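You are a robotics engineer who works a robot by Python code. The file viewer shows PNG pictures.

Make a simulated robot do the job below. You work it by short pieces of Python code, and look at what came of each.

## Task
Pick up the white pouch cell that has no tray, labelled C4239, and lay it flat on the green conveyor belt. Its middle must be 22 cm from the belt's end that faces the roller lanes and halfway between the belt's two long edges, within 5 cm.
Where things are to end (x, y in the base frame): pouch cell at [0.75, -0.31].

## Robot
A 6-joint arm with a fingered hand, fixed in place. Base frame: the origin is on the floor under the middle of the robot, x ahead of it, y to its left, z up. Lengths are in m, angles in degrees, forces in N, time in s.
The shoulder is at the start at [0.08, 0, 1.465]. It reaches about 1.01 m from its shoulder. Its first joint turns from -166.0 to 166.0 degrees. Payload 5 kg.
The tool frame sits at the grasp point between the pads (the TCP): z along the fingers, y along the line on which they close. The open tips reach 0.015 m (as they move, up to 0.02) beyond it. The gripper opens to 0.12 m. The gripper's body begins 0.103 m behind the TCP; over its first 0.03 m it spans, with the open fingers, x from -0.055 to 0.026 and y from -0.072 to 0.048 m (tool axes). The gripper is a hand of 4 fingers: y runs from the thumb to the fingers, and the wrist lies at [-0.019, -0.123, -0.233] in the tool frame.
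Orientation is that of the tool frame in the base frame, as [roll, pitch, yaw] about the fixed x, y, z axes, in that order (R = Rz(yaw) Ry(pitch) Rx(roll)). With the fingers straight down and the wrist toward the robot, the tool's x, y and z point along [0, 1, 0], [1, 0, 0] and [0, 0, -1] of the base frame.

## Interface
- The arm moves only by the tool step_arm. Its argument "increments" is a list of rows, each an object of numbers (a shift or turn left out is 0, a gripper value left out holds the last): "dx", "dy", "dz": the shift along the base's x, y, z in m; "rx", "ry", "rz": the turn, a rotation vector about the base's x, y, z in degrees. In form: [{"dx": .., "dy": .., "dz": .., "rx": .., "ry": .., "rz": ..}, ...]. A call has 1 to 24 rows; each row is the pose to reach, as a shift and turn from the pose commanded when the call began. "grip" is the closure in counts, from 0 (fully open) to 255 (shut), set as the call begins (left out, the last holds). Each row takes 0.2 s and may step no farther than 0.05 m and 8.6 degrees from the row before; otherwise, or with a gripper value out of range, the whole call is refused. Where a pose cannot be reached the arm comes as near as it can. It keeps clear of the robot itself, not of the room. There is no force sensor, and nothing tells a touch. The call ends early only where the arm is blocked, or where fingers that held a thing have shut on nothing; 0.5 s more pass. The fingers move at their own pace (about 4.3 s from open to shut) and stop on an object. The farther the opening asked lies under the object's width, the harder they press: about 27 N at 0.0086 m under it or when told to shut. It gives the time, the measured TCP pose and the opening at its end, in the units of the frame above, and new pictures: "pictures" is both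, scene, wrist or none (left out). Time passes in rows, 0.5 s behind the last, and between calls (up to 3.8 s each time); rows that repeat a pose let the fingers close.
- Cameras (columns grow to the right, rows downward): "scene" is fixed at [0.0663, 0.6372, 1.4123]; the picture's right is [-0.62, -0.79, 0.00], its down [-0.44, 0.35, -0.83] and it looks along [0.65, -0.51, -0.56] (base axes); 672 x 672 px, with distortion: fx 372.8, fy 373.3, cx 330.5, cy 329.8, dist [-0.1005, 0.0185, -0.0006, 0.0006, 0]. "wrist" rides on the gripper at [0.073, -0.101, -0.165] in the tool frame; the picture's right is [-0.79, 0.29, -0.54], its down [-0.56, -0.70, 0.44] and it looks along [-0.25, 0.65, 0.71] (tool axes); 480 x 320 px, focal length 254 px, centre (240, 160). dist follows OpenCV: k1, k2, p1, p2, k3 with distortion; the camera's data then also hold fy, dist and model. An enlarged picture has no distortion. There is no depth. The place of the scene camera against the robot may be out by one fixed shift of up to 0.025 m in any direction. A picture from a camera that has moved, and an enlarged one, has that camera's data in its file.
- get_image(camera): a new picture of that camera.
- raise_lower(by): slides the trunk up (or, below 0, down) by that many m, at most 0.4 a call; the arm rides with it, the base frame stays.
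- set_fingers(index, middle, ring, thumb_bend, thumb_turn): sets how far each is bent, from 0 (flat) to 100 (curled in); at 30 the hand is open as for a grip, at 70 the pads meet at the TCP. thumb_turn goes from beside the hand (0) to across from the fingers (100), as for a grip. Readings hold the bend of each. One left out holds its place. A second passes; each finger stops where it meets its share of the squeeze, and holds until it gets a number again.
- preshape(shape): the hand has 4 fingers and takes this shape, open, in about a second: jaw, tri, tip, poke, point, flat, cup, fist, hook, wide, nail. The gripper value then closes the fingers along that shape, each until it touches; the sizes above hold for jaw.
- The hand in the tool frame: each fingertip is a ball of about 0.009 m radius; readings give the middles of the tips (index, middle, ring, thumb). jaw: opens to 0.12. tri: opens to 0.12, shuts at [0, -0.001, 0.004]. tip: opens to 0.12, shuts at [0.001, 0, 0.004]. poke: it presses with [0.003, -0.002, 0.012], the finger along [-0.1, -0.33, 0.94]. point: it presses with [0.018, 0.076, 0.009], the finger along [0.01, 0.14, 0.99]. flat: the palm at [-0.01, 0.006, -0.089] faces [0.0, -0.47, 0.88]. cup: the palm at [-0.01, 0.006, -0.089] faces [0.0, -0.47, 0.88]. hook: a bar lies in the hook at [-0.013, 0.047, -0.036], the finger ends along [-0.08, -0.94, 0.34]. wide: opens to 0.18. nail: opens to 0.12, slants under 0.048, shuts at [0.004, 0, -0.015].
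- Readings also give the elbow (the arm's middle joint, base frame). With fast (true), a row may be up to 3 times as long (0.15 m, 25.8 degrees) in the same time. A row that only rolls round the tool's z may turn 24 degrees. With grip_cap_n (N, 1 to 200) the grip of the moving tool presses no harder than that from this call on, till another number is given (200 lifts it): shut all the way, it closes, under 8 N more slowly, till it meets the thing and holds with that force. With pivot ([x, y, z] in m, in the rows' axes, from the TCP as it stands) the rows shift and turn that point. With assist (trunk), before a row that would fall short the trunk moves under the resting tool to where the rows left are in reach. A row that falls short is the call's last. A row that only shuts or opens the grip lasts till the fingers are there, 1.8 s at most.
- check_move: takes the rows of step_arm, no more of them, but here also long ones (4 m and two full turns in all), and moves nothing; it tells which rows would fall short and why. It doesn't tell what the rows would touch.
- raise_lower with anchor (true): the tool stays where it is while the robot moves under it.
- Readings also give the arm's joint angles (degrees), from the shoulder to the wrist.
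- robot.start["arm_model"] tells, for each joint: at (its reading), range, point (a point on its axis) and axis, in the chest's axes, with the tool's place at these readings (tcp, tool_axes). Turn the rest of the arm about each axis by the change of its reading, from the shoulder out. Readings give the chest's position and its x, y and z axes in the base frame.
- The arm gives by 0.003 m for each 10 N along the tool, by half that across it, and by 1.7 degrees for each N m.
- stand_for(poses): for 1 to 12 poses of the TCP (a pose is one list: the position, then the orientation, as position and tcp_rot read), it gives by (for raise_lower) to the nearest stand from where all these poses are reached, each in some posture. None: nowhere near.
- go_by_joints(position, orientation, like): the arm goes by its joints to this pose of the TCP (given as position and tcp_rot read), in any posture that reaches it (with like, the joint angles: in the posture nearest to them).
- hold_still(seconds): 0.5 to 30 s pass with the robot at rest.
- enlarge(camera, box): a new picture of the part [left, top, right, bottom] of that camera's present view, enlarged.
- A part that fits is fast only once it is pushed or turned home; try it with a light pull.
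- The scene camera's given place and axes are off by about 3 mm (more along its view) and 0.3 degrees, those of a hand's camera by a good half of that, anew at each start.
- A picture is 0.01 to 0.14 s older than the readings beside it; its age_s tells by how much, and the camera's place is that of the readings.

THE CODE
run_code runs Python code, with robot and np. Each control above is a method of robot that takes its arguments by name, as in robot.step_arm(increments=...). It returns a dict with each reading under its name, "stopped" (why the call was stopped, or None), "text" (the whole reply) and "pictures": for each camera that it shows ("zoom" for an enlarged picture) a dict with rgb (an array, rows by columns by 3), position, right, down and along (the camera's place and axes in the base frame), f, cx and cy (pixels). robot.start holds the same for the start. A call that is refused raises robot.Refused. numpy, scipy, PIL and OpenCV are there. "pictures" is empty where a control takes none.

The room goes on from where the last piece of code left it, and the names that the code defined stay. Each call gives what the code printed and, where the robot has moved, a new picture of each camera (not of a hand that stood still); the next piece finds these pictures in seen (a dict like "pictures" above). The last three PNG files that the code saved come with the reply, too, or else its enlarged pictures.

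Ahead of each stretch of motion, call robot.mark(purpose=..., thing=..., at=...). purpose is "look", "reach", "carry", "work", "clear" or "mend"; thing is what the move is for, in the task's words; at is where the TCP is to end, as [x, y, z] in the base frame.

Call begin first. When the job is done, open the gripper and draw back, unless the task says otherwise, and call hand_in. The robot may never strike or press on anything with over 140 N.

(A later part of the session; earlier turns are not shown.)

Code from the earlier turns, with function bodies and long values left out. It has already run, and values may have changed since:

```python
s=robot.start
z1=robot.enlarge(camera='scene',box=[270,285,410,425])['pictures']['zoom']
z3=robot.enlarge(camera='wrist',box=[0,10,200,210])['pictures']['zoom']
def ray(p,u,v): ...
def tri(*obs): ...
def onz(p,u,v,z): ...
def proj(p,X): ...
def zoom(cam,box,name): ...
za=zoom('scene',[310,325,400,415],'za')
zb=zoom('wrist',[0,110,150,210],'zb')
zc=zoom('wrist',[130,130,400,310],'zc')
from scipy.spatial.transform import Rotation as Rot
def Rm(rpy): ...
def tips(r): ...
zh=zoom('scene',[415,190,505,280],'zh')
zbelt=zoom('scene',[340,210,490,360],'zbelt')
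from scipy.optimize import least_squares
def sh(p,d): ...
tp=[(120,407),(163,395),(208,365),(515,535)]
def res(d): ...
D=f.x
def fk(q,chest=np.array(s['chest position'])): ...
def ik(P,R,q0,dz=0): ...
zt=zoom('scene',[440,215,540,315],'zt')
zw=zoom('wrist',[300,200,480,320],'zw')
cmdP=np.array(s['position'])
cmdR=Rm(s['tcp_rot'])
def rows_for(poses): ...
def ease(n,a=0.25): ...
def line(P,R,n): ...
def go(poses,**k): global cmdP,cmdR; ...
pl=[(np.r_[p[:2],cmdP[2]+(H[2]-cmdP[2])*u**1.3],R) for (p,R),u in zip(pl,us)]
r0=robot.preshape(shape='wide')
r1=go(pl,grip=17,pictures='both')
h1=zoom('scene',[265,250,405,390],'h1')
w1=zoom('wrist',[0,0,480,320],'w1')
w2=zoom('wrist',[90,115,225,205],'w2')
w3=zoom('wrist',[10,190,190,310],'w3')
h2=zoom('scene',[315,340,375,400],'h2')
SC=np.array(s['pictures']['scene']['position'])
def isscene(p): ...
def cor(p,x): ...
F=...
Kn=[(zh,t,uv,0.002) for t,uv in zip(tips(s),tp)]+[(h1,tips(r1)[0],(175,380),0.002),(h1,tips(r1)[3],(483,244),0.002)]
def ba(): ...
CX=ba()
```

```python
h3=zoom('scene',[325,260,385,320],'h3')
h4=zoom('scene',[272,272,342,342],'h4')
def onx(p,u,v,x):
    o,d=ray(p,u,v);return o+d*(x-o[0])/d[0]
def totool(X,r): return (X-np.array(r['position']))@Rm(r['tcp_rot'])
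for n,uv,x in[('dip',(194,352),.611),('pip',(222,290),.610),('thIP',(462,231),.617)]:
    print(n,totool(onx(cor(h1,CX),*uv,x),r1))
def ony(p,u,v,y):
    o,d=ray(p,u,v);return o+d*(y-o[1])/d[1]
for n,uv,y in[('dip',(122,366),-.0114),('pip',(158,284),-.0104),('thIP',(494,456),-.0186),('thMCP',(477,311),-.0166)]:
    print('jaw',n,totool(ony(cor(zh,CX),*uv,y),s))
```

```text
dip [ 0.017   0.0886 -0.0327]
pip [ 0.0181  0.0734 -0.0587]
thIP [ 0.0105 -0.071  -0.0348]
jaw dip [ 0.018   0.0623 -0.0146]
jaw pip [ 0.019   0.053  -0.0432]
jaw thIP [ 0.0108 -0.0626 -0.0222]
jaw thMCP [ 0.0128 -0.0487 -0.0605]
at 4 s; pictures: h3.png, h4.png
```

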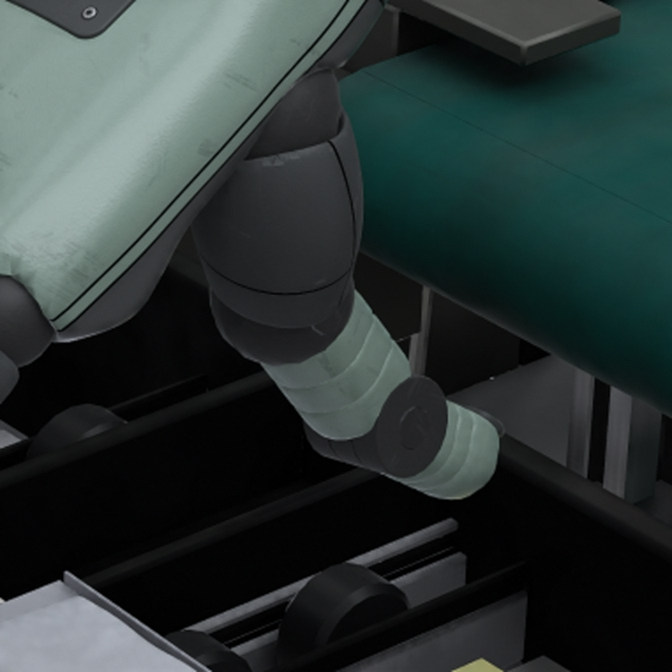

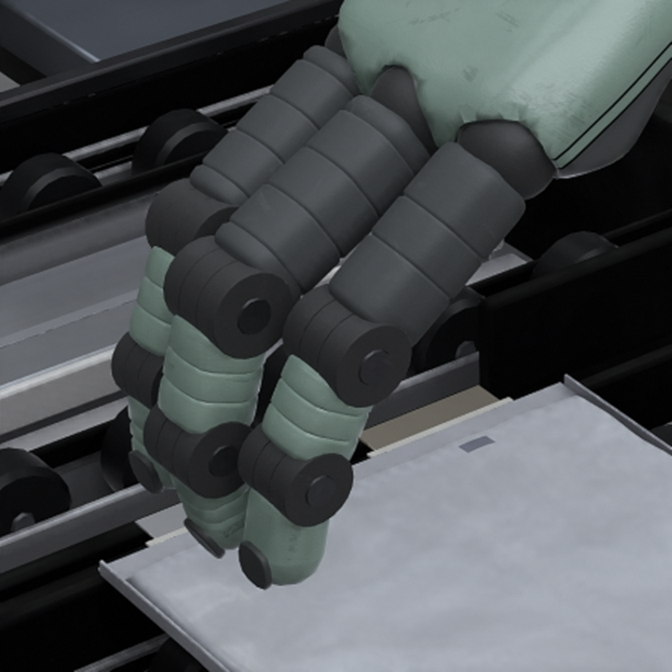

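```python
Rg=Rot.from_euler('x',-6.8,degrees=True).as_matrix()@Rm([180,0,183])
ft=np.array(r0['fingertips']);thc=np.array([0,-0.069,0.001])
fm=ft[:3].mean(0)
Pg=np.array([0,0.286+0.009+0.002,0.9000])-Rg@fm
Pg[0]=0.632-(Rg@((fm+thc)/2))[0]
print(Pg,Pg+ft@Rg.T,Pg+Rg@thc)
n=9;us=ease(n,0.35);rv=Rot.from_matrix(Rg@cmdR.T).as_rotvec();pl=[]
for u in us:
    w=min(1,u*1.5)
    p=cmdP+(Pg-cmdP)*np.array([w,u**2,u])
    pl.append((p,Rot.from_rotvec(rv*w).as_matrix()@cmdR));print(p+pl[-1][1]@fm)
c=robot.check_move(increments=rows_for(pl));print(c['text'])
if 'every row is in reach' in c['text']:
    robot.mark(purpose='reach',thing='white pouch cell C4239',at=[float(v) for v in Pg])
    r2=go(pl,grip=0);print(tips(r2))
    g1=zoom('scene',[275,285,395,405],'g1');gw=zoom('wrist',[190,70,340,170],'gw')
```

```text
[0.6259 0.1982 0.894 ] [[0.6128 0.2968 0.8996]
 [0.6344 0.2975 0.8993]
 [0.6564 0.2967 0.901 ]
 [0.6307 0.1007 0.9244]] [0.6295 0.1296 0.9011]
[0.6414 0.3079 0.9803]
[0.6405 0.3081 0.9731]
[0.6391 0.308  0.9611]
[0.6372 0.3071 0.946 ]
[0.6354 0.3053 0.9308]
[0.6345 0.3025 0.9173]
[0.6345 0.2996 0.9077]
[0.6345 0.2977 0.9019]
[0.6345 0.297  0.9   ]
every row is in reach
fingertips at the last pose, as now bent (base frame): [[0.613, 0.291, 0.897], [0.635, 0.292, 0.894], [0.657, 0.295, 0.899], [0.631, 0.106, 0.919]]
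time_s: 6.5
position: [0.6276, 0.1982, 0.8943]
tcp_rot: [-173.5, -0.4, -177.1]
gripper_width: 0.1792
shape: wide
bend: [14.0, 15.0, 12.0, 0.0, 100.0]
fingertips: [[0.0081, 0.0994, -0.0188], [-0.0138, 0.0987, -0.0178], [-0.036, 0.1009, -0.0229], [0.0004, -0.1007, -0.0184]]
joint angles: [-10.3, 30.4, 0.0, 66.8, 30.3, -92.8, -79.8]
elbow: [0.321, 0.0422, 1.1345]
joints allow a turn about the tool's z of: [200.0, -40.0]
trunk travel left (down, up): [-0.744, 0.096]
chest position: [0.0007, -0.0001, 1.4643]
chest axes: [[1.0, 0.0, -0.0001], [0.0, 1.0, 0.0], [0.0001, 0.0, 1.0]]
[[0.6145 0.2986 0.9018]
 [0.6364 0.2989 0.9007]
 [0.6584 0.3027 0.9054]
 [0.6324 0.1003 0.924 ]]
at 7 s; pictures: scene, wrist, g1.png, gw.png
```

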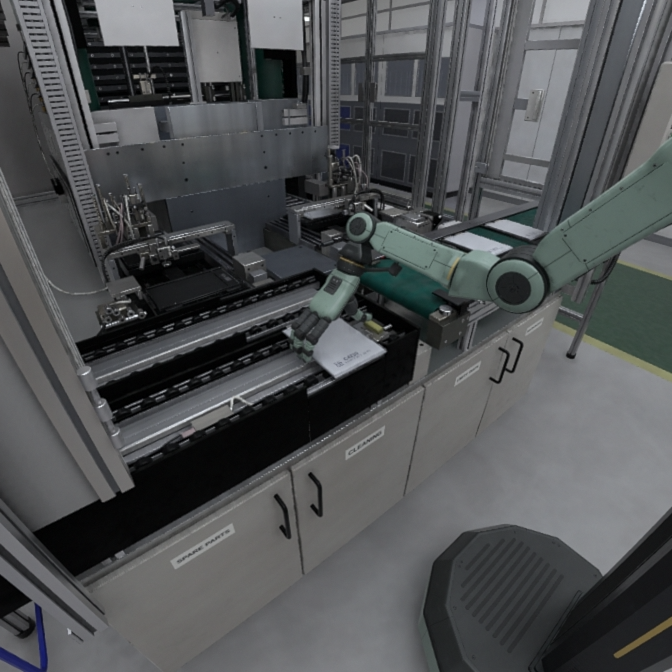

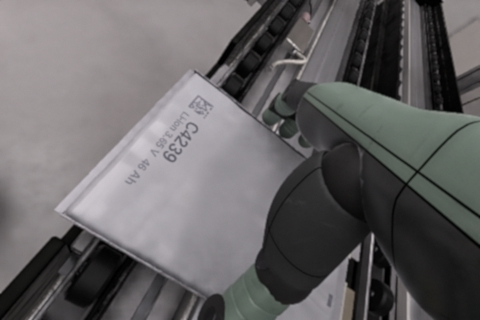

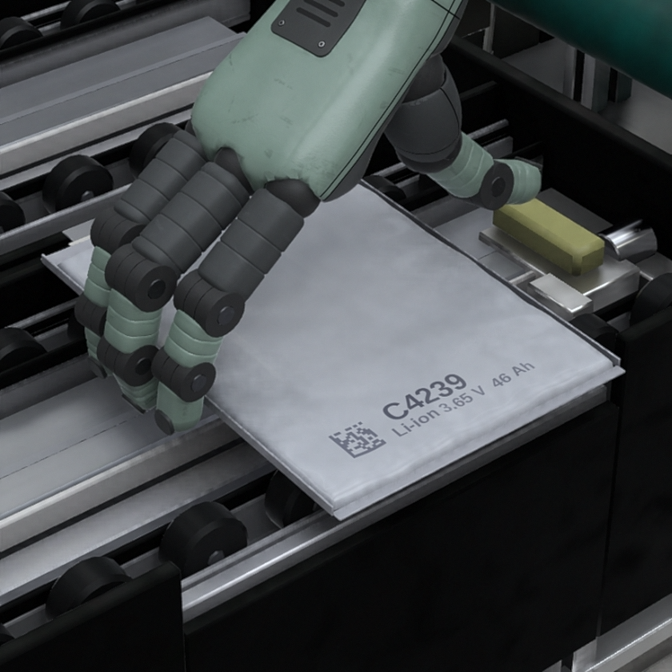

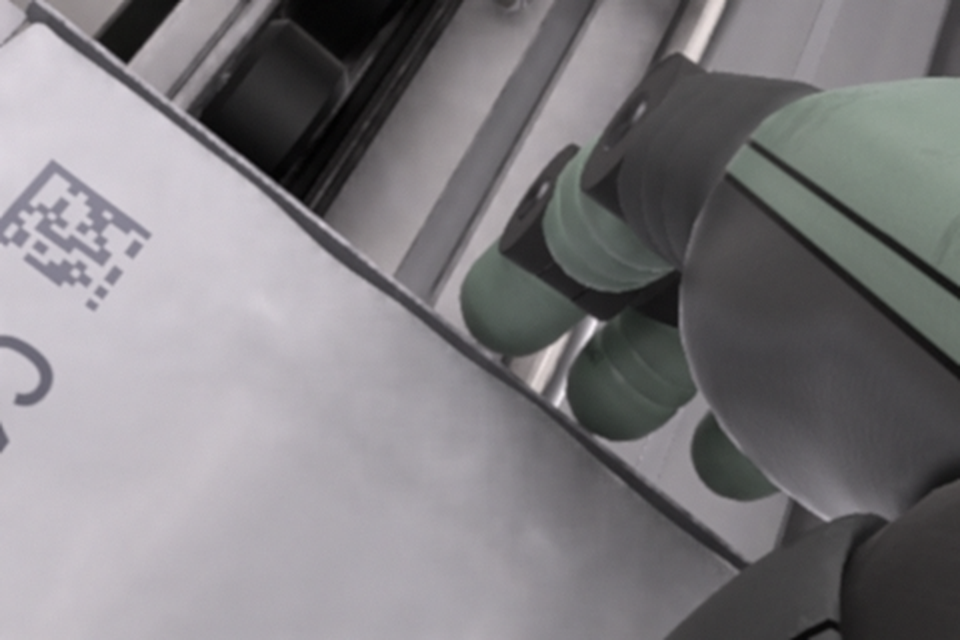

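```python
F['qr1'].append((gw,52,159));F['qr2'].append((gw,151,236))
Kn+= [(g1,tips(r2)[0],(180,413),0.002),(gw,tips(r2)[0],(513,302),0.001),(gw,tips(r2)[1],(619,388),0.001),(gw,tips(r2)[2],(742,452),0.001)]
CX=ba()
for uv in[(130,66),(300,212),(450,327),(560,413),(740,556)]:
    print(ony(cor(gw,CX),*uv,0.286))
for uv in[(41,257),(80,288),(210,397),(270,450),(332,503)]:
    print('scene',ony(cor(g1,CX),*uv,0.286))
for t in tips(r2): print(t,proj(cor(gw,CX),t),proj(cor(g1,CX),t))
gw2=zoom('wrist',[30,180,240,320],'gw2')
gw3=zoom('wrist',[270,230,405,320],'gw3')
g2=zoom('scene',[278,322,338,382],'g2')
```

```text
[0.0018 0.0183 0.002 ] [-0.0035 -0.4443 -0.0552] [0.0004 0.0016 0.0013] [-0.1586 -0.0656  0.3162] 15.859282825221332
NL [0.5282 0.2863 0.8964] [0.0006 0.0009 0.0013] [np.float64(0.9), np.float64(0.8)]
NLfold [0.5322 0.2867 0.9003] [0.0006 0.0009 0.0013] [np.float64(0.8), np.float64(0.7)]
NR [0.5281 0.1353 0.8953] [0.0006 0.0004 0.0015] [np.float64(1.0), np.float64(1.5), np.float64(0.6)]
qr1 [0.548  0.2635 0.9014] [0.0006 0.0009 0.0012] [np.float64(1.8), np.float64(2.4), np.float64(3.9)]
qr2 [0.5641 0.2634 0.9019] [0.0006 0.0009 0.0012] [np.float64(0.8), np.float64(3.1), np.float64(3.1)]
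qr3 [0.5482 0.2472 0.901 ] [0.0006 0.0008 0.0014] [np.float64(0.9), np.float64(0.7)]
h [0.5479 0.1682 0.9016] [0.0006 0.0005 0.0015] [np.float64(2.1), np.float64(1.5), np.float64(0.4)]
V [0.5475 0.1966 0.9007] [0.0006 0.0006 0.0014] [np.float64(2.5), np.float64(1.8), np.float64(0.8)]
9 [0.5619 0.2005 0.9019] [0.0006 0.0006 0.0014] [np.float64(3.1), np.float64(0.8), np.float64(1.1)]
FL [0.7371 0.2861 0.9052] [0.0015 0.0012 0.0017] [np.float64(0.3), np.float64(0.2)]
FR [0.7372 0.1356 0.9045] [0.0018 0.0011 0.0019] [np.float64(0.8), np.float64(0.6)]
plus [0.7204 0.2454 0.9059] [0.0014 0.0011 0.0017] [np.float64(0.4), np.float64(0.3)]
minus [0.7237 0.1769 0.9061] [0.0016 0.001  0.0018] [np.float64(0.6), np.float64(0.4)]
knob [ 0.5574 -0.1163  0.907 ] [0.0018 0.0019 0.0026] [np.float64(1.1), np.float64(1.8)]
screw1 [ 0.5742 -0.058   0.8009] [0.0017 0.0016 0.0027] [np.float64(0.3), np.float64(0.5)]
screw2 [ 0.5259 -0.1009  0.8193] [0.0016 0.0018 0.0028] [np.float64(0.2), np.float64(0.3)]
railhole [ 0.5622 -0.3743  0.9138] [0.0036 0.0069 0.0051] [np.float64(0.1), np.float64(0.1)]
trayscrew [ 0.6417 -0.5257  0.9074] [0.0072 0.0144 0.0083] [np.float64(0.4), np.float64(0.6)]
traycellcorner [ 0.6712 -0.5246  0.912 ] [0.0084 0.0153 0.0087] [np.float64(2.1), np.float64(3.4)]
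traybottom [ 0.6278 -0.5226  0.8968] [0.0066 0.0136 0.0081] [np.float64(0.8), np.float64(1.2)]
smallblock1 [0.624  0.0867 0.8719] [0.0013 0.0009 0.0019] [np.float64(0.2), np.float64(0.3)]
smallblock2 [0.6015 0.0908 0.8644] [0.0015 0.0011 0.0021] [np.float64(2.6), np.float64(11.3)]
[0.5476 0.286  0.9015]
[0.5789 0.286  0.9005]
[0.6068 0.286  0.9017]
[0.6282 0.286  0.9023]
[0.6653 0.286  0.903 ]
scene [0.7397 0.286  0.9032]
scene [0.7078 0.286  0.904 ]
scene [0.6118 0.286  0.9036]
scene [0.5719 0.286  0.902 ]
scene [0.5331 0.286  0.9014]
[0.6145 0.2986 0.9018] [515.6462 306.1443] [180.5445 409.0948]
[0.6364 0.2989 0.9007] [616.5618 395.0875] [149.0866 385.0594]
[0.6584 0.3027 0.9054] [743.8461 450.5638] [110.4238 353.7421]
[0.6324 0.1003 0.924 ] [  42.1764 1945.8117] [520.233  180.1144]
at 7 s; pictures: gw2.png, gw3.png, g2.png
```

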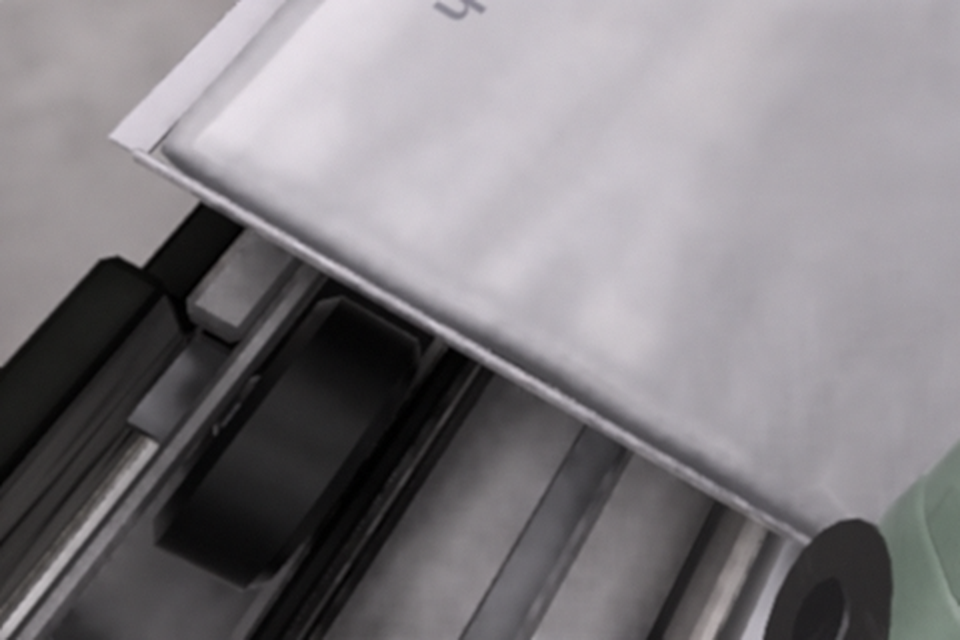

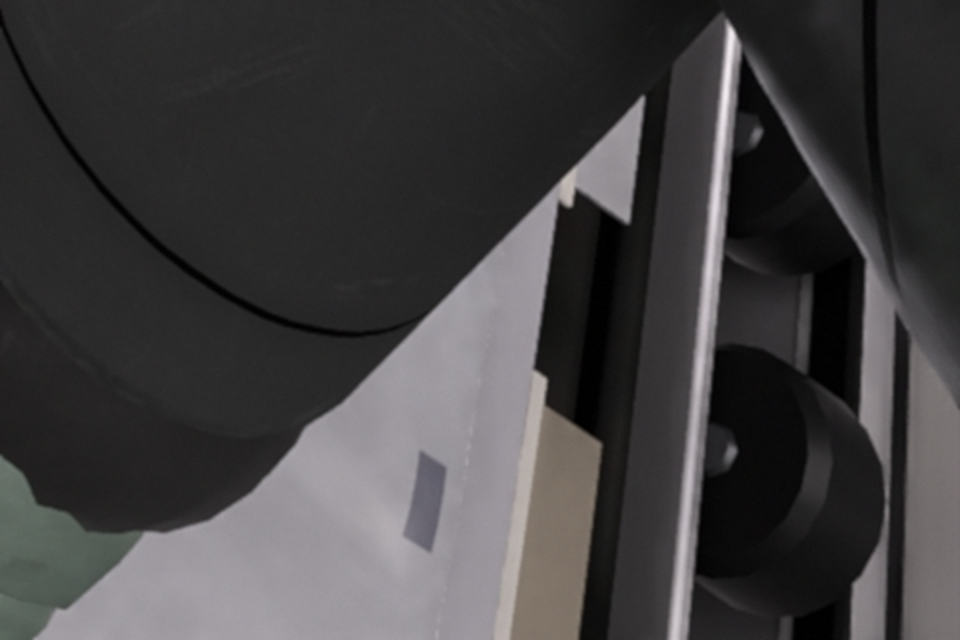

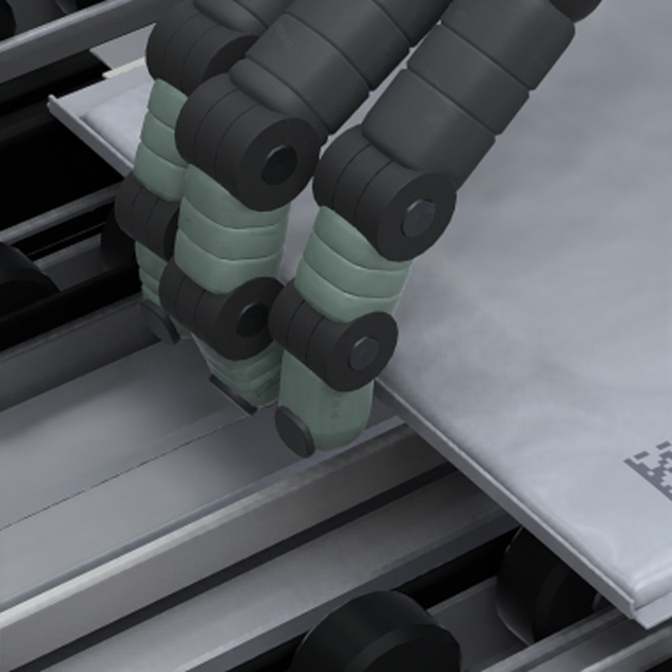

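```python
Rg2=Rot.from_euler('x',-7.6,degrees=True).as_matrix()@Rm([180,0,181.5])
ft=np.array(r2['fingertips']);f2=ft[:2].mean(0)
Pg2=cmdP+cmdR@f2+np.array([0.003,-0.003,-0.004])-Rg2@f2
print(Pg2,Pg2+ft@Rg2.T,Pg2+Rg2@thc)
robot.mark(purpose='reach',thing='white pouch cell C4239',at=[float(v) for v in Pg2])
r3=go(line(Pg2,Rg2,2));print(tips(r3))
r4=robot.set_fingers(thumb_bend=42);print(r4['text']);print(tips(r4))
k1=zoom('scene',[275,285,395,405],'k1');kw=zoom('wrist',[190,70,340,170],'kw');k2=zoom('scene',[325,295,385,355],'k2')
```

```text
[0.6263 0.1951 0.8914] [[0.6156 0.2958 0.8969]
 [0.6375 0.2956 0.8959]
 [0.6596 0.299  0.9006]
 [0.6285 0.0977 0.9229]] [0.6281 0.1266 0.8995]
time_s: 7.3
position: [0.6251, 0.1954, 0.8906]
tcp_rot: [-172.4, -0.3, -178.4]
gripper_width: 0.1792
shape: wide
bend: [14.0, 15.0, 12.0, 0.0, 100.0]
fingertips: [[0.0081, 0.0994, -0.0188], [-0.0138, 0.0987, -0.0178], [-0.036, 0.1009, -0.0229], [0.0004, -0.1007, -0.0184]]
joint angles: [-10.4, 29.9, 0.0, 67.7, 29.2, -92.6, -78.5]
elbow: [0.3139, 0.0457, 1.1304]
joints allow a turn about the tool's z of: [190.0, -40.0]
trunk travel left (down, up): [-0.744, 0.096]
chest position: [0.0006, -0.0002, 1.4643]
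chest axes: [[1.0, 0.0, 0.0], [0.0, 1.0, 0.0], [0.0, 0.0, 1.0]]
[[0.6142 0.2961 0.8961]
 [0.6361 0.2959 0.8951]
 [0.6583 0.2994 0.8998]
 [0.6276 0.098  0.9222]]
time_s: 8.6
position: [0.6253, 0.1953, 0.8908]
tcp_rot: [-172.4, -0.4, -178.7]
gripper_width: 0.1575
shape: fingers
bend: [13.0, 15.0, 12.0, 26.0, 100.0]
fingertips: [[0.0079, 0.0988, -0.0199], [-0.0138, 0.0987, -0.0178], [-0.036, 0.1009, -0.0229], [-0.0204, -0.0699, -0.0013]]
joint angles: [-10.4, 29.9, 0.0, 67.7, 29.0, -92.5, -78.3]
elbow: [0.3139, 0.0457, 1.1304]
trunk travel left (down, up): [-0.744, 0.096]
chest position: [0.0002, -0.0002, 1.4643]
chest axes: [[1.0, -0.0001, 0.0002], [0.0001, 1.0, 0.0], [-0.0002, 0.0, 1.0]]
[[0.6152 0.2957 0.8975]
 [0.6369 0.2958 0.8953]
 [0.659  0.2991 0.8999]
 [0.6473 0.1267 0.9012]]
at 9 s; pictures: scene, wrist, k1.png, kw.png, k2.png
```

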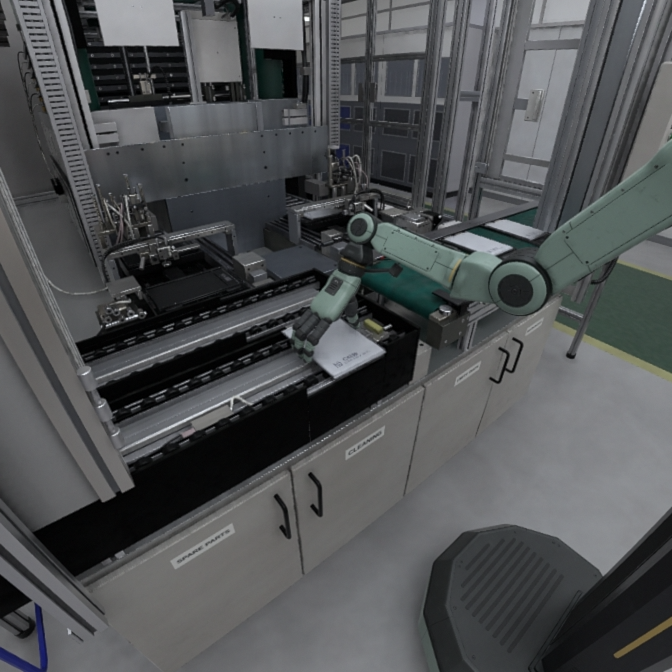

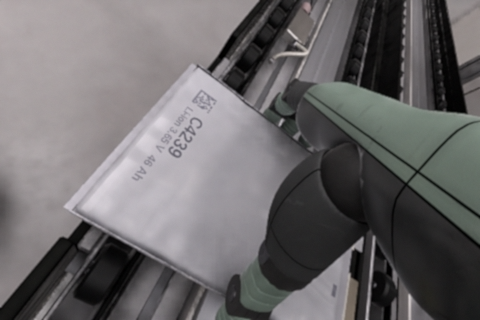

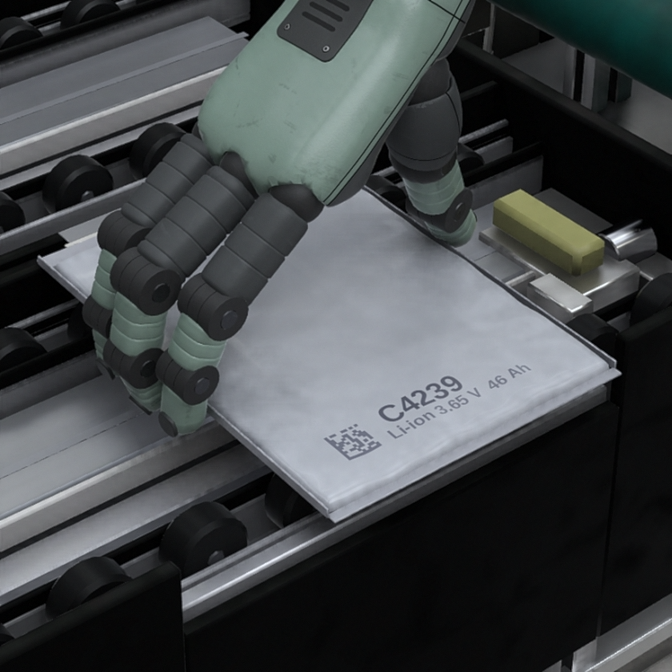

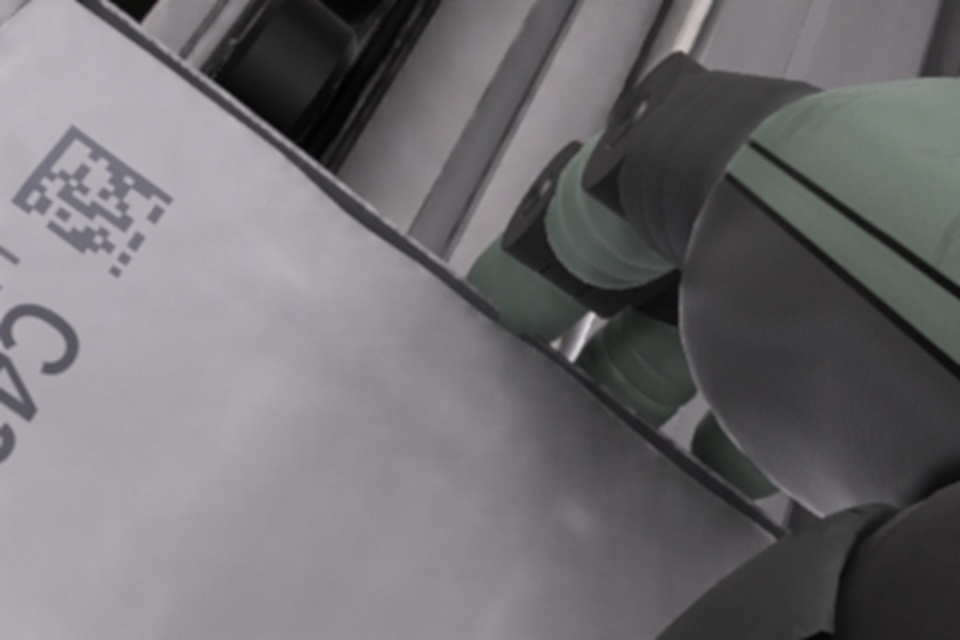

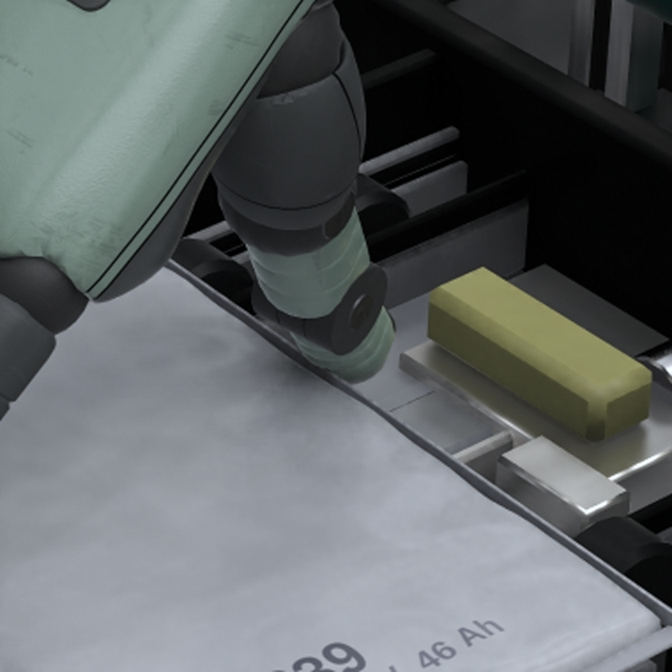

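```python
r5=robot.set_fingers(index=34,middle=34,ring=34,thumb_bend=42);print(r5['text']);print(tips(r5))
k1=zoom('scene',[275,285,395,405],'k1');kw=zoom('wrist',[190,70,340,170],'kw');k2=zoom('scene',[325,295,385,355],'k2')
```

```text
time_s: 9.8
position: [0.6263, 0.1969, 0.8915]
tcp_rot: [-173.1, -0.1, -178.4]
gripper_width: 0.1566
shape: fingers
bend: [15.0, 18.0, 17.0, 10.0, 100.0]
fingertips: [[0.0092, 0.0969, -0.0147], [-0.0163, 0.0946, -0.0068], [-0.0369, 0.0926, -0.0132], [-0.0202, -0.0716, -0.002]]
joint angles: [-10.2, 30.0, 0.0, 67.6, 29.8, -92.4, -78.8]
elbow: [0.3167, 0.0438, 1.1292]
trunk travel left (down, up): [-0.744, 0.096]
chest position: [0.0003, 0.0, 1.4643]
chest axes: [[1.0, 0.0002, 0.0002], [-0.0002, 1.0, -0.0001], [-0.0002, 0.0001, 1.0]]
[[0.6144 0.2946 0.8945]
 [0.6399 0.292  0.8869]
 [0.6606 0.2914 0.8934]
 [0.6485 0.1267 0.9021]]
at 10 s; pictures: scene, wrist, k1.png, kw.png, k2.png
```

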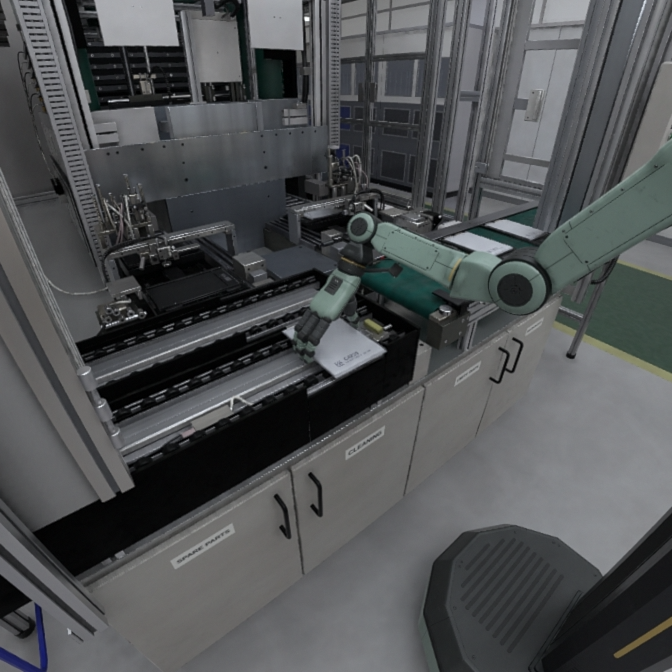

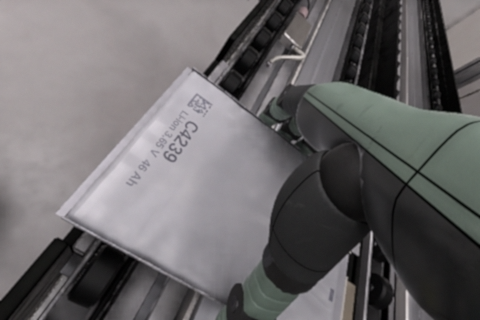

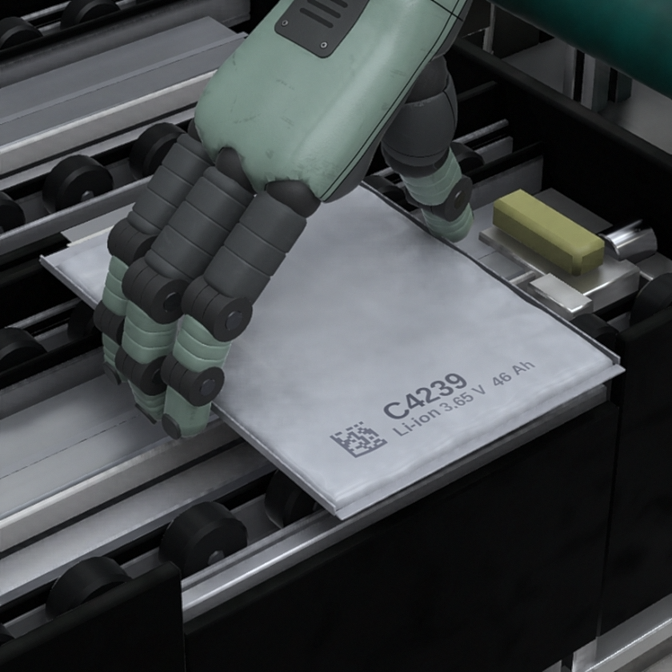

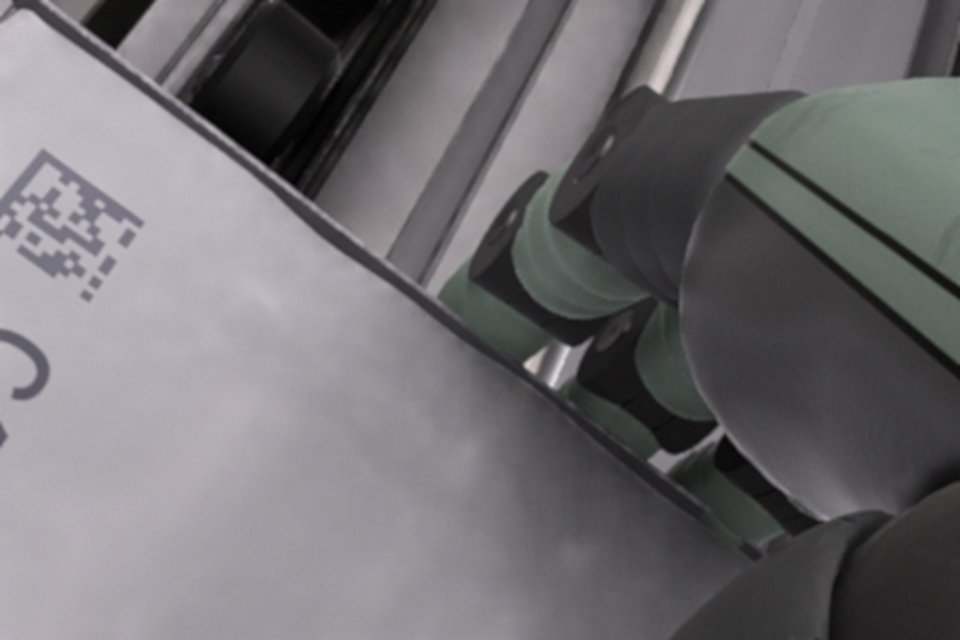

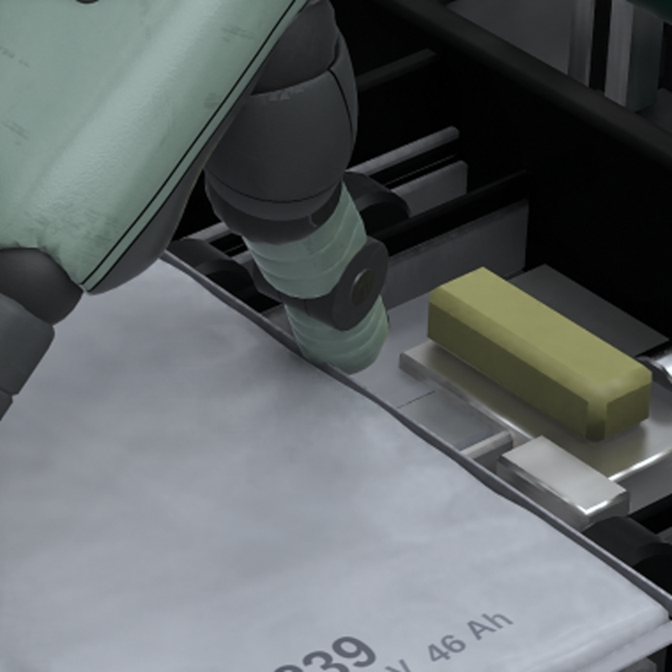

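```python
robot.mark(purpose='carry',thing='white pouch cell C4239',at=[0.736,-0.304,0.90])
r6=go(line(cmdP+[0,0,0.014],cmdR,4));print(tips(r6))
l1=zoom('scene',[275,285,395,405],'l1');lw=zoom('wrist',[190,70,340,170],'lw');l2=zoom('scene',[325,295,385,355],'l2')
```

```text
time_s: 11.3
position: [0.6262, 0.1958, 0.9054]
tcp_rot: [-172.4, -0.2, -178.2]
gripper_width: 0.1483
shape: fingers
bend: [17.0, 20.0, 20.0, 13.0, 100.0]
fingertips: [[0.0106, 0.0945, -0.0134], [-0.0161, 0.0904, -0.005], [-0.0367, 0.0865, -0.0085], [-0.0205, -0.0648, -0.0005]]
joint angles: [-10.4, 30.1, 0.0, 69.7, 29.3, -94.5, -77.5]
elbow: [0.3135, 0.0446, 1.1308]
joints allow a turn about the tool's z of: [200.0, -50.0]
trunk travel left (down, up): [-0.744, 0.096]
chest position: [0.0007, 0.0003, 1.4643]
chest axes: [[1.0, 0.0001, -0.0001], [-0.0001, 1.0, -0.0004], [0.0001, 0.0004, 1.0]]
[[0.6126 0.2909 0.9062]
 [0.6394 0.2865 0.8983]
 [0.6601 0.2838 0.9023]
 [0.6487 0.1323 0.9144]]
at 11 s; pictures: scene, wrist, l1.png, lw.png, l2.png
```

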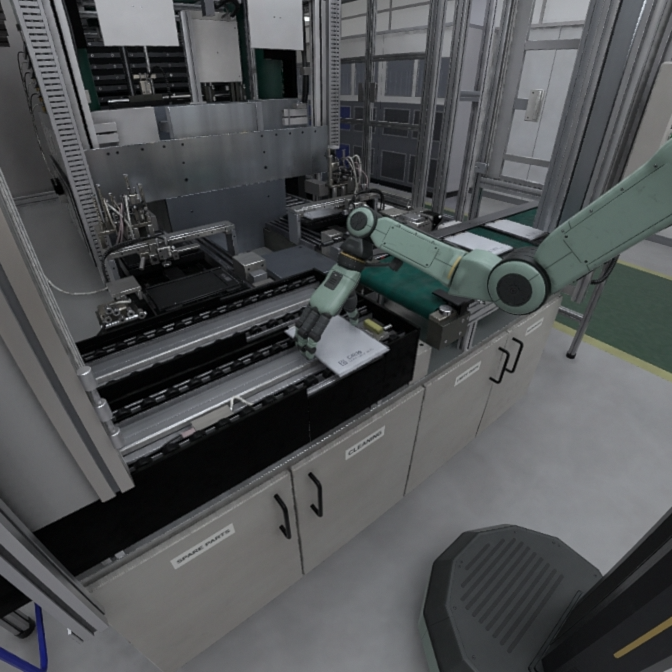

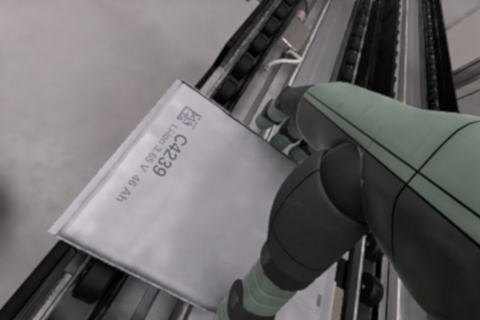

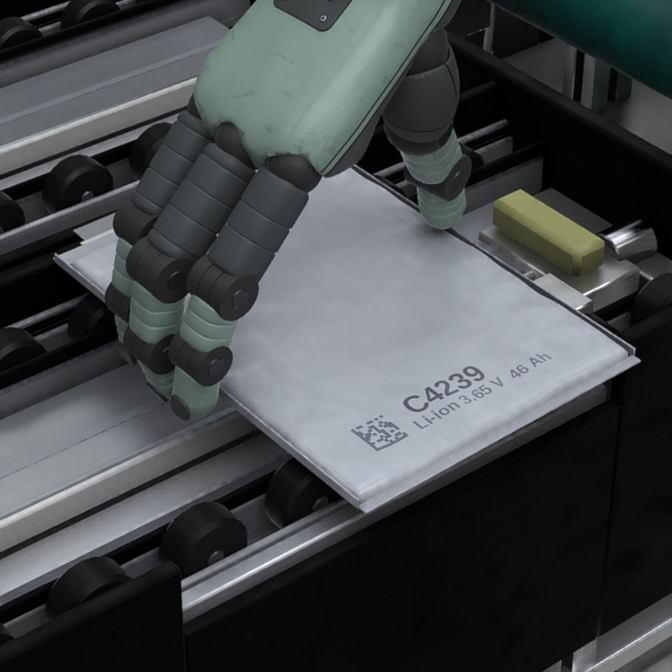

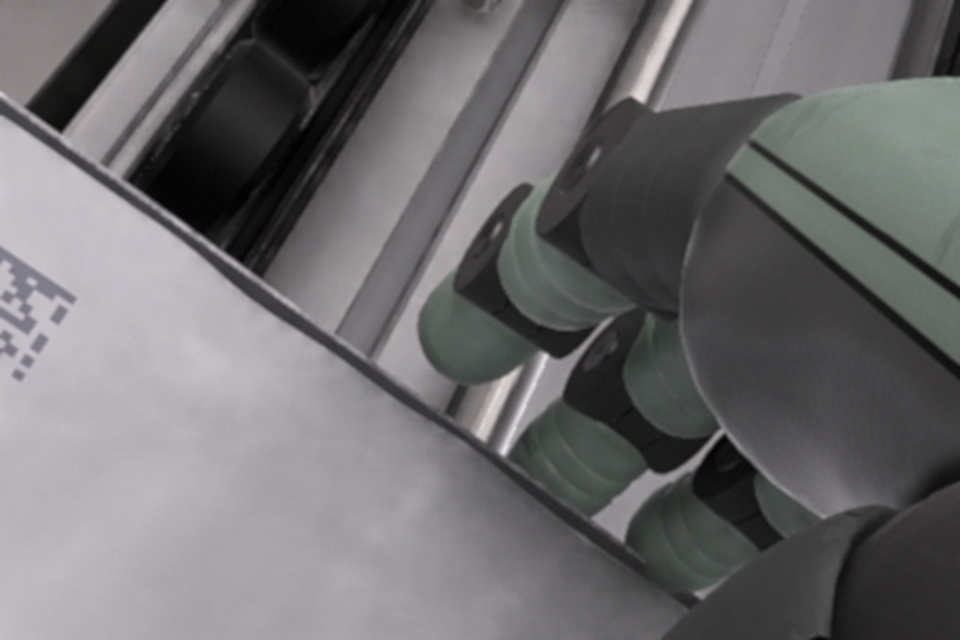

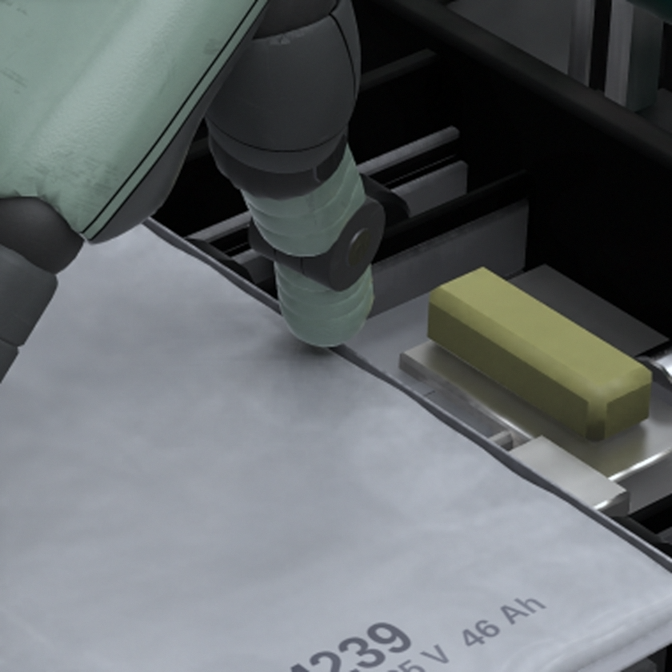

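```python
for n,p,uv,r,i,off in[('thumb r4',k2,(366,312),r4,3,.012),('thumb r5',k2,(364,287),r5,3,.012),('thumb r6',l2,(361,244),r6,3,.012),('idx r2',g1,(200,381),r2,0,.0105),('idx r4',k1,(205,384),r4,0,.0105),('idx r5',k1,(209,387),r5,0,.0105),('idx r6',l1,(214,365),r6,0,.0105),('mid r2',g2,(253,318),r2,1,.0105),('mid r6',l1,(163,355),r6,1,.0105)]:
    t=tips(r)[i]
    for o in ((off,off+.004,off+.008) if i==3 else (off,)):
        X=onx(cor(p,CX),*uv,t[0]-o);d=t-X
        print(n,o,d,np.hypot(d[1],d[2]).round(4),np.degrees(np.arctan2(d[1],-d[2])).round(1))
print('NL',onz(cor(l1,CX),364,512,.8964),'NR',onz(cor(l1,CX),641,360,.8955),'FL',onz(cor(l1,CX),53,255,.905))
m1=zoom('wrist',[0,170,225,320],'m1');m2=zoom('scene',[355,325,405,375],'m2');m3=zoom('wrist',[170,220,320,320],'m3')
```

```text
thumb r4 0.012 [ 0.012  -0.0049 -0.017 ] 0.0177 -16.2
thumb r4 0.016 [ 0.016  -0.0086 -0.0205] 0.0222 -22.9
thumb r4 0.02 [ 0.02   -0.0123 -0.024 ] 0.0269 -27.2
thumb r5 0.012 [ 0.012  -0.0048 -0.022 ] 0.0225 -12.4
thumb r5 0.016 [ 0.016  -0.0085 -0.0254] 0.0268 -18.5
thumb r5 0.02 [ 0.02   -0.0122 -0.0289] 0.0313 -22.9
thumb r6 0.012 [ 0.012  -0.0004 -0.0211] 0.0211 -1.0
thumb r6 0.016 [ 0.016  -0.004  -0.0244] 0.0248 -9.4
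thumb r6 0.02 [ 0.02   -0.0077 -0.0278] 0.0289 -15.5
idx r2 0.0105 [ 0.0105  0.0028 -0.0191] 0.0193 8.4
idx r4 0.0105 [ 0.0105  0.0027 -0.0202] 0.0203 7.7
idx r5 0.0105 [ 0.0105  0.0029 -0.0216] 0.0218 7.7
idx r6 0.0105 [ 0.0105  0.0008 -0.021 ] 0.021 2.1
mid r2 0.0105 [ 0.0105 -0.0086 -0.0202] 0.0219 -23.0
mid r6 0.0105 [ 0.0105 -0.0096 -0.0207] 0.0229 -24.9
NL [0.5261 0.2761 0.8964] NR [0.53   0.1247 0.8955] FL [0.7353 0.2823 0.905 ]
at 11 s; pictures: m1.png, m2.png, m3.png
```

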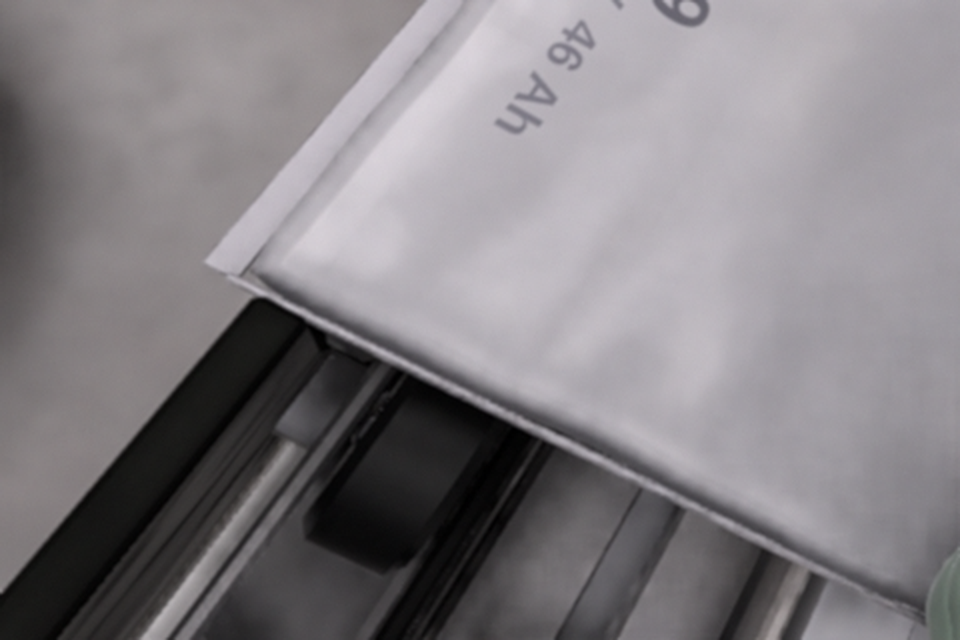

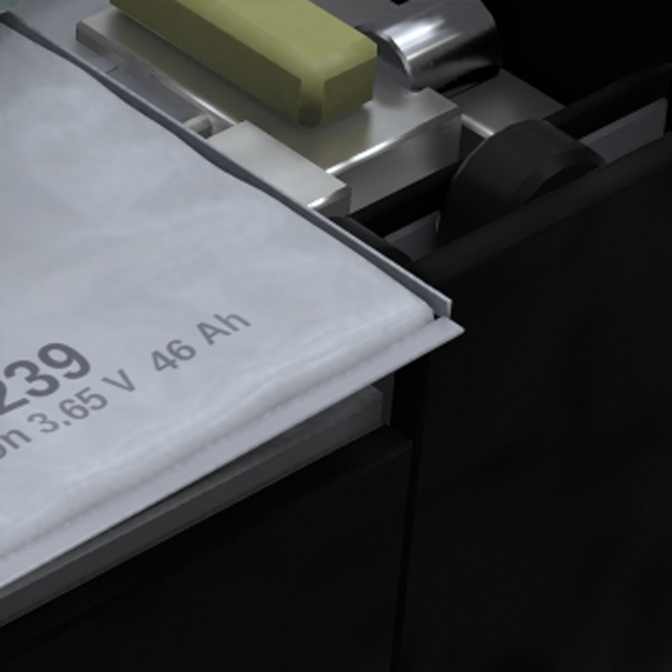

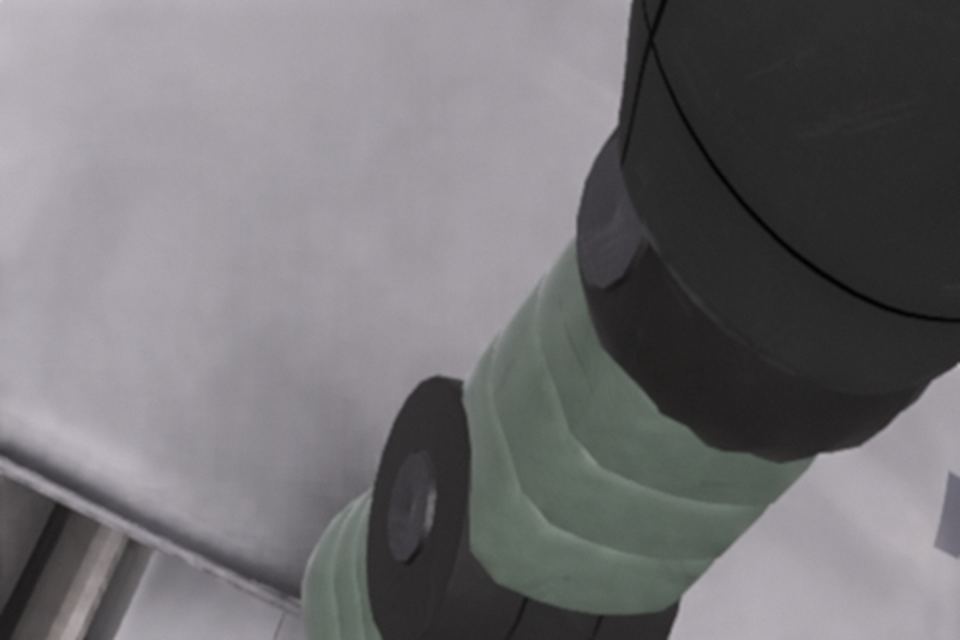

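```python
Rg3=Rot.from_euler('z',1.6,degrees=True).as_matrix()@Rot.from_euler('x',-4.5,degrees=True).as_matrix()@Rm([180,0,180])
robot.mark(purpose='mend',thing='white pouch cell C4239',at=[0.614,0.191,0.888])
r7=robot.preshape(shape='wide');print(r7['text']);print(tips(r7))
ft=np.array(r7['fingertips']);f2=ft[:2].mean(0)
Pg3=np.array([0.614,0.2905-(Rg3@f2)[1],0.8878])
print(Pg3,Pg3+ft@Rg3.T,Pg3+np.array(r5['fingertips'])@Rg3.T)
chk=zoom('scene',[275,285,395,405],'chk')
dif=np.abs(chk['rgb'][420:520,300:420].astype(float)-l1['rgb'][420:520,300:420]).mean();print(dif)
if r7['gripper_width']>0.172 and dif<8:
    r8=go(line(Pg3,Rg3,4));print(tips(r8))
    n1=zoom('scene',[275,285,395,405],'n1');nw=zoom('wrist',[190,70,340,170],'nw')
```

```text
time_s: 12.2
position: [0.6261, 0.1938, 0.9052]
tcp_rot: [-172.5, -0.3, -178.3]
gripper_width: 0.1782
shape: wide
bend: [14.0, 17.0, 14.0, 0.0, 100.0]
fingertips: [[0.0079, 0.0978, -0.0191], [-0.0138, 0.0972, -0.0172], [-0.0362, 0.0965, -0.0208], [-0.0006, -0.099, -0.0182]]
joint angles: [-10.3, 30.1, 0.0, 69.7, 29.3, -94.5, -77.4]
elbow: [0.3135, 0.0446, 1.1308]
trunk travel left (down, up): [-0.744, 0.096]
chest position: [0.0006, -0.0001, 1.4643]
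chest axes: [[1.0, -0.0002, -0.0001], [0.0002, 1.0, -0.0001], [0.0001, 0.0001, 1.0]]
[[0.6153 0.293  0.9114]
 [0.637  0.2928 0.9095]
 [0.6594 0.2932 0.913 ]
 [0.6297 0.0981 0.9362]]
[0.614  0.1918 0.8878] [[0.6033 0.2906 0.8992]
 [0.6251 0.2904 0.8973]
 [0.6475 0.2906 0.901 ]
 [0.6173 0.0946 0.9137]] [[0.6021 0.2893 0.8949]
 [0.6276 0.2871 0.8872]
 [0.6483 0.2862 0.8937]
 [0.6362 0.1212 0.8954]]
7.794527777777778
time_s: 13.5
position: [0.6142, 0.1907, 0.8863]
tcp_rot: [-175.4, -0.3, -178.4]
gripper_width: 0.18
shape: wide
bend: [14.0, 16.0, 12.0, 0.0, 100.0]
fingertips: [[0.0086, 0.0997, -0.0193], [-0.0137, 0.0995, -0.0183], [-0.0357, 0.0996, -0.0234], [-0.0003, -0.1014, -0.0204]]
joint angles: [-8.9, 27.4, 0.0, 70.2, 32.2, -92.8, -79.6]
elbow: [0.3004, 0.0341, 1.1201]
joints allow a turn about the tool's z of: [210.0, -50.0]
trunk travel left (down, up): [-0.744, 0.096]
chest position: [0.0005, 0.0, 1.4643]
chest axes: [[1.0, 0.0001, 0.0], [-0.0001, 1.0, -0.0001], [0.0, 0.0001, 1.0]]
[[0.6028 0.2913 0.8976]
 [0.6251 0.2917 0.8965]
 [0.6471 0.2928 0.9014]
 [0.6174 0.0913 0.9148]]
at 13 s; pictures: scene, wrist, chk.png, n1.png, nw.png
```

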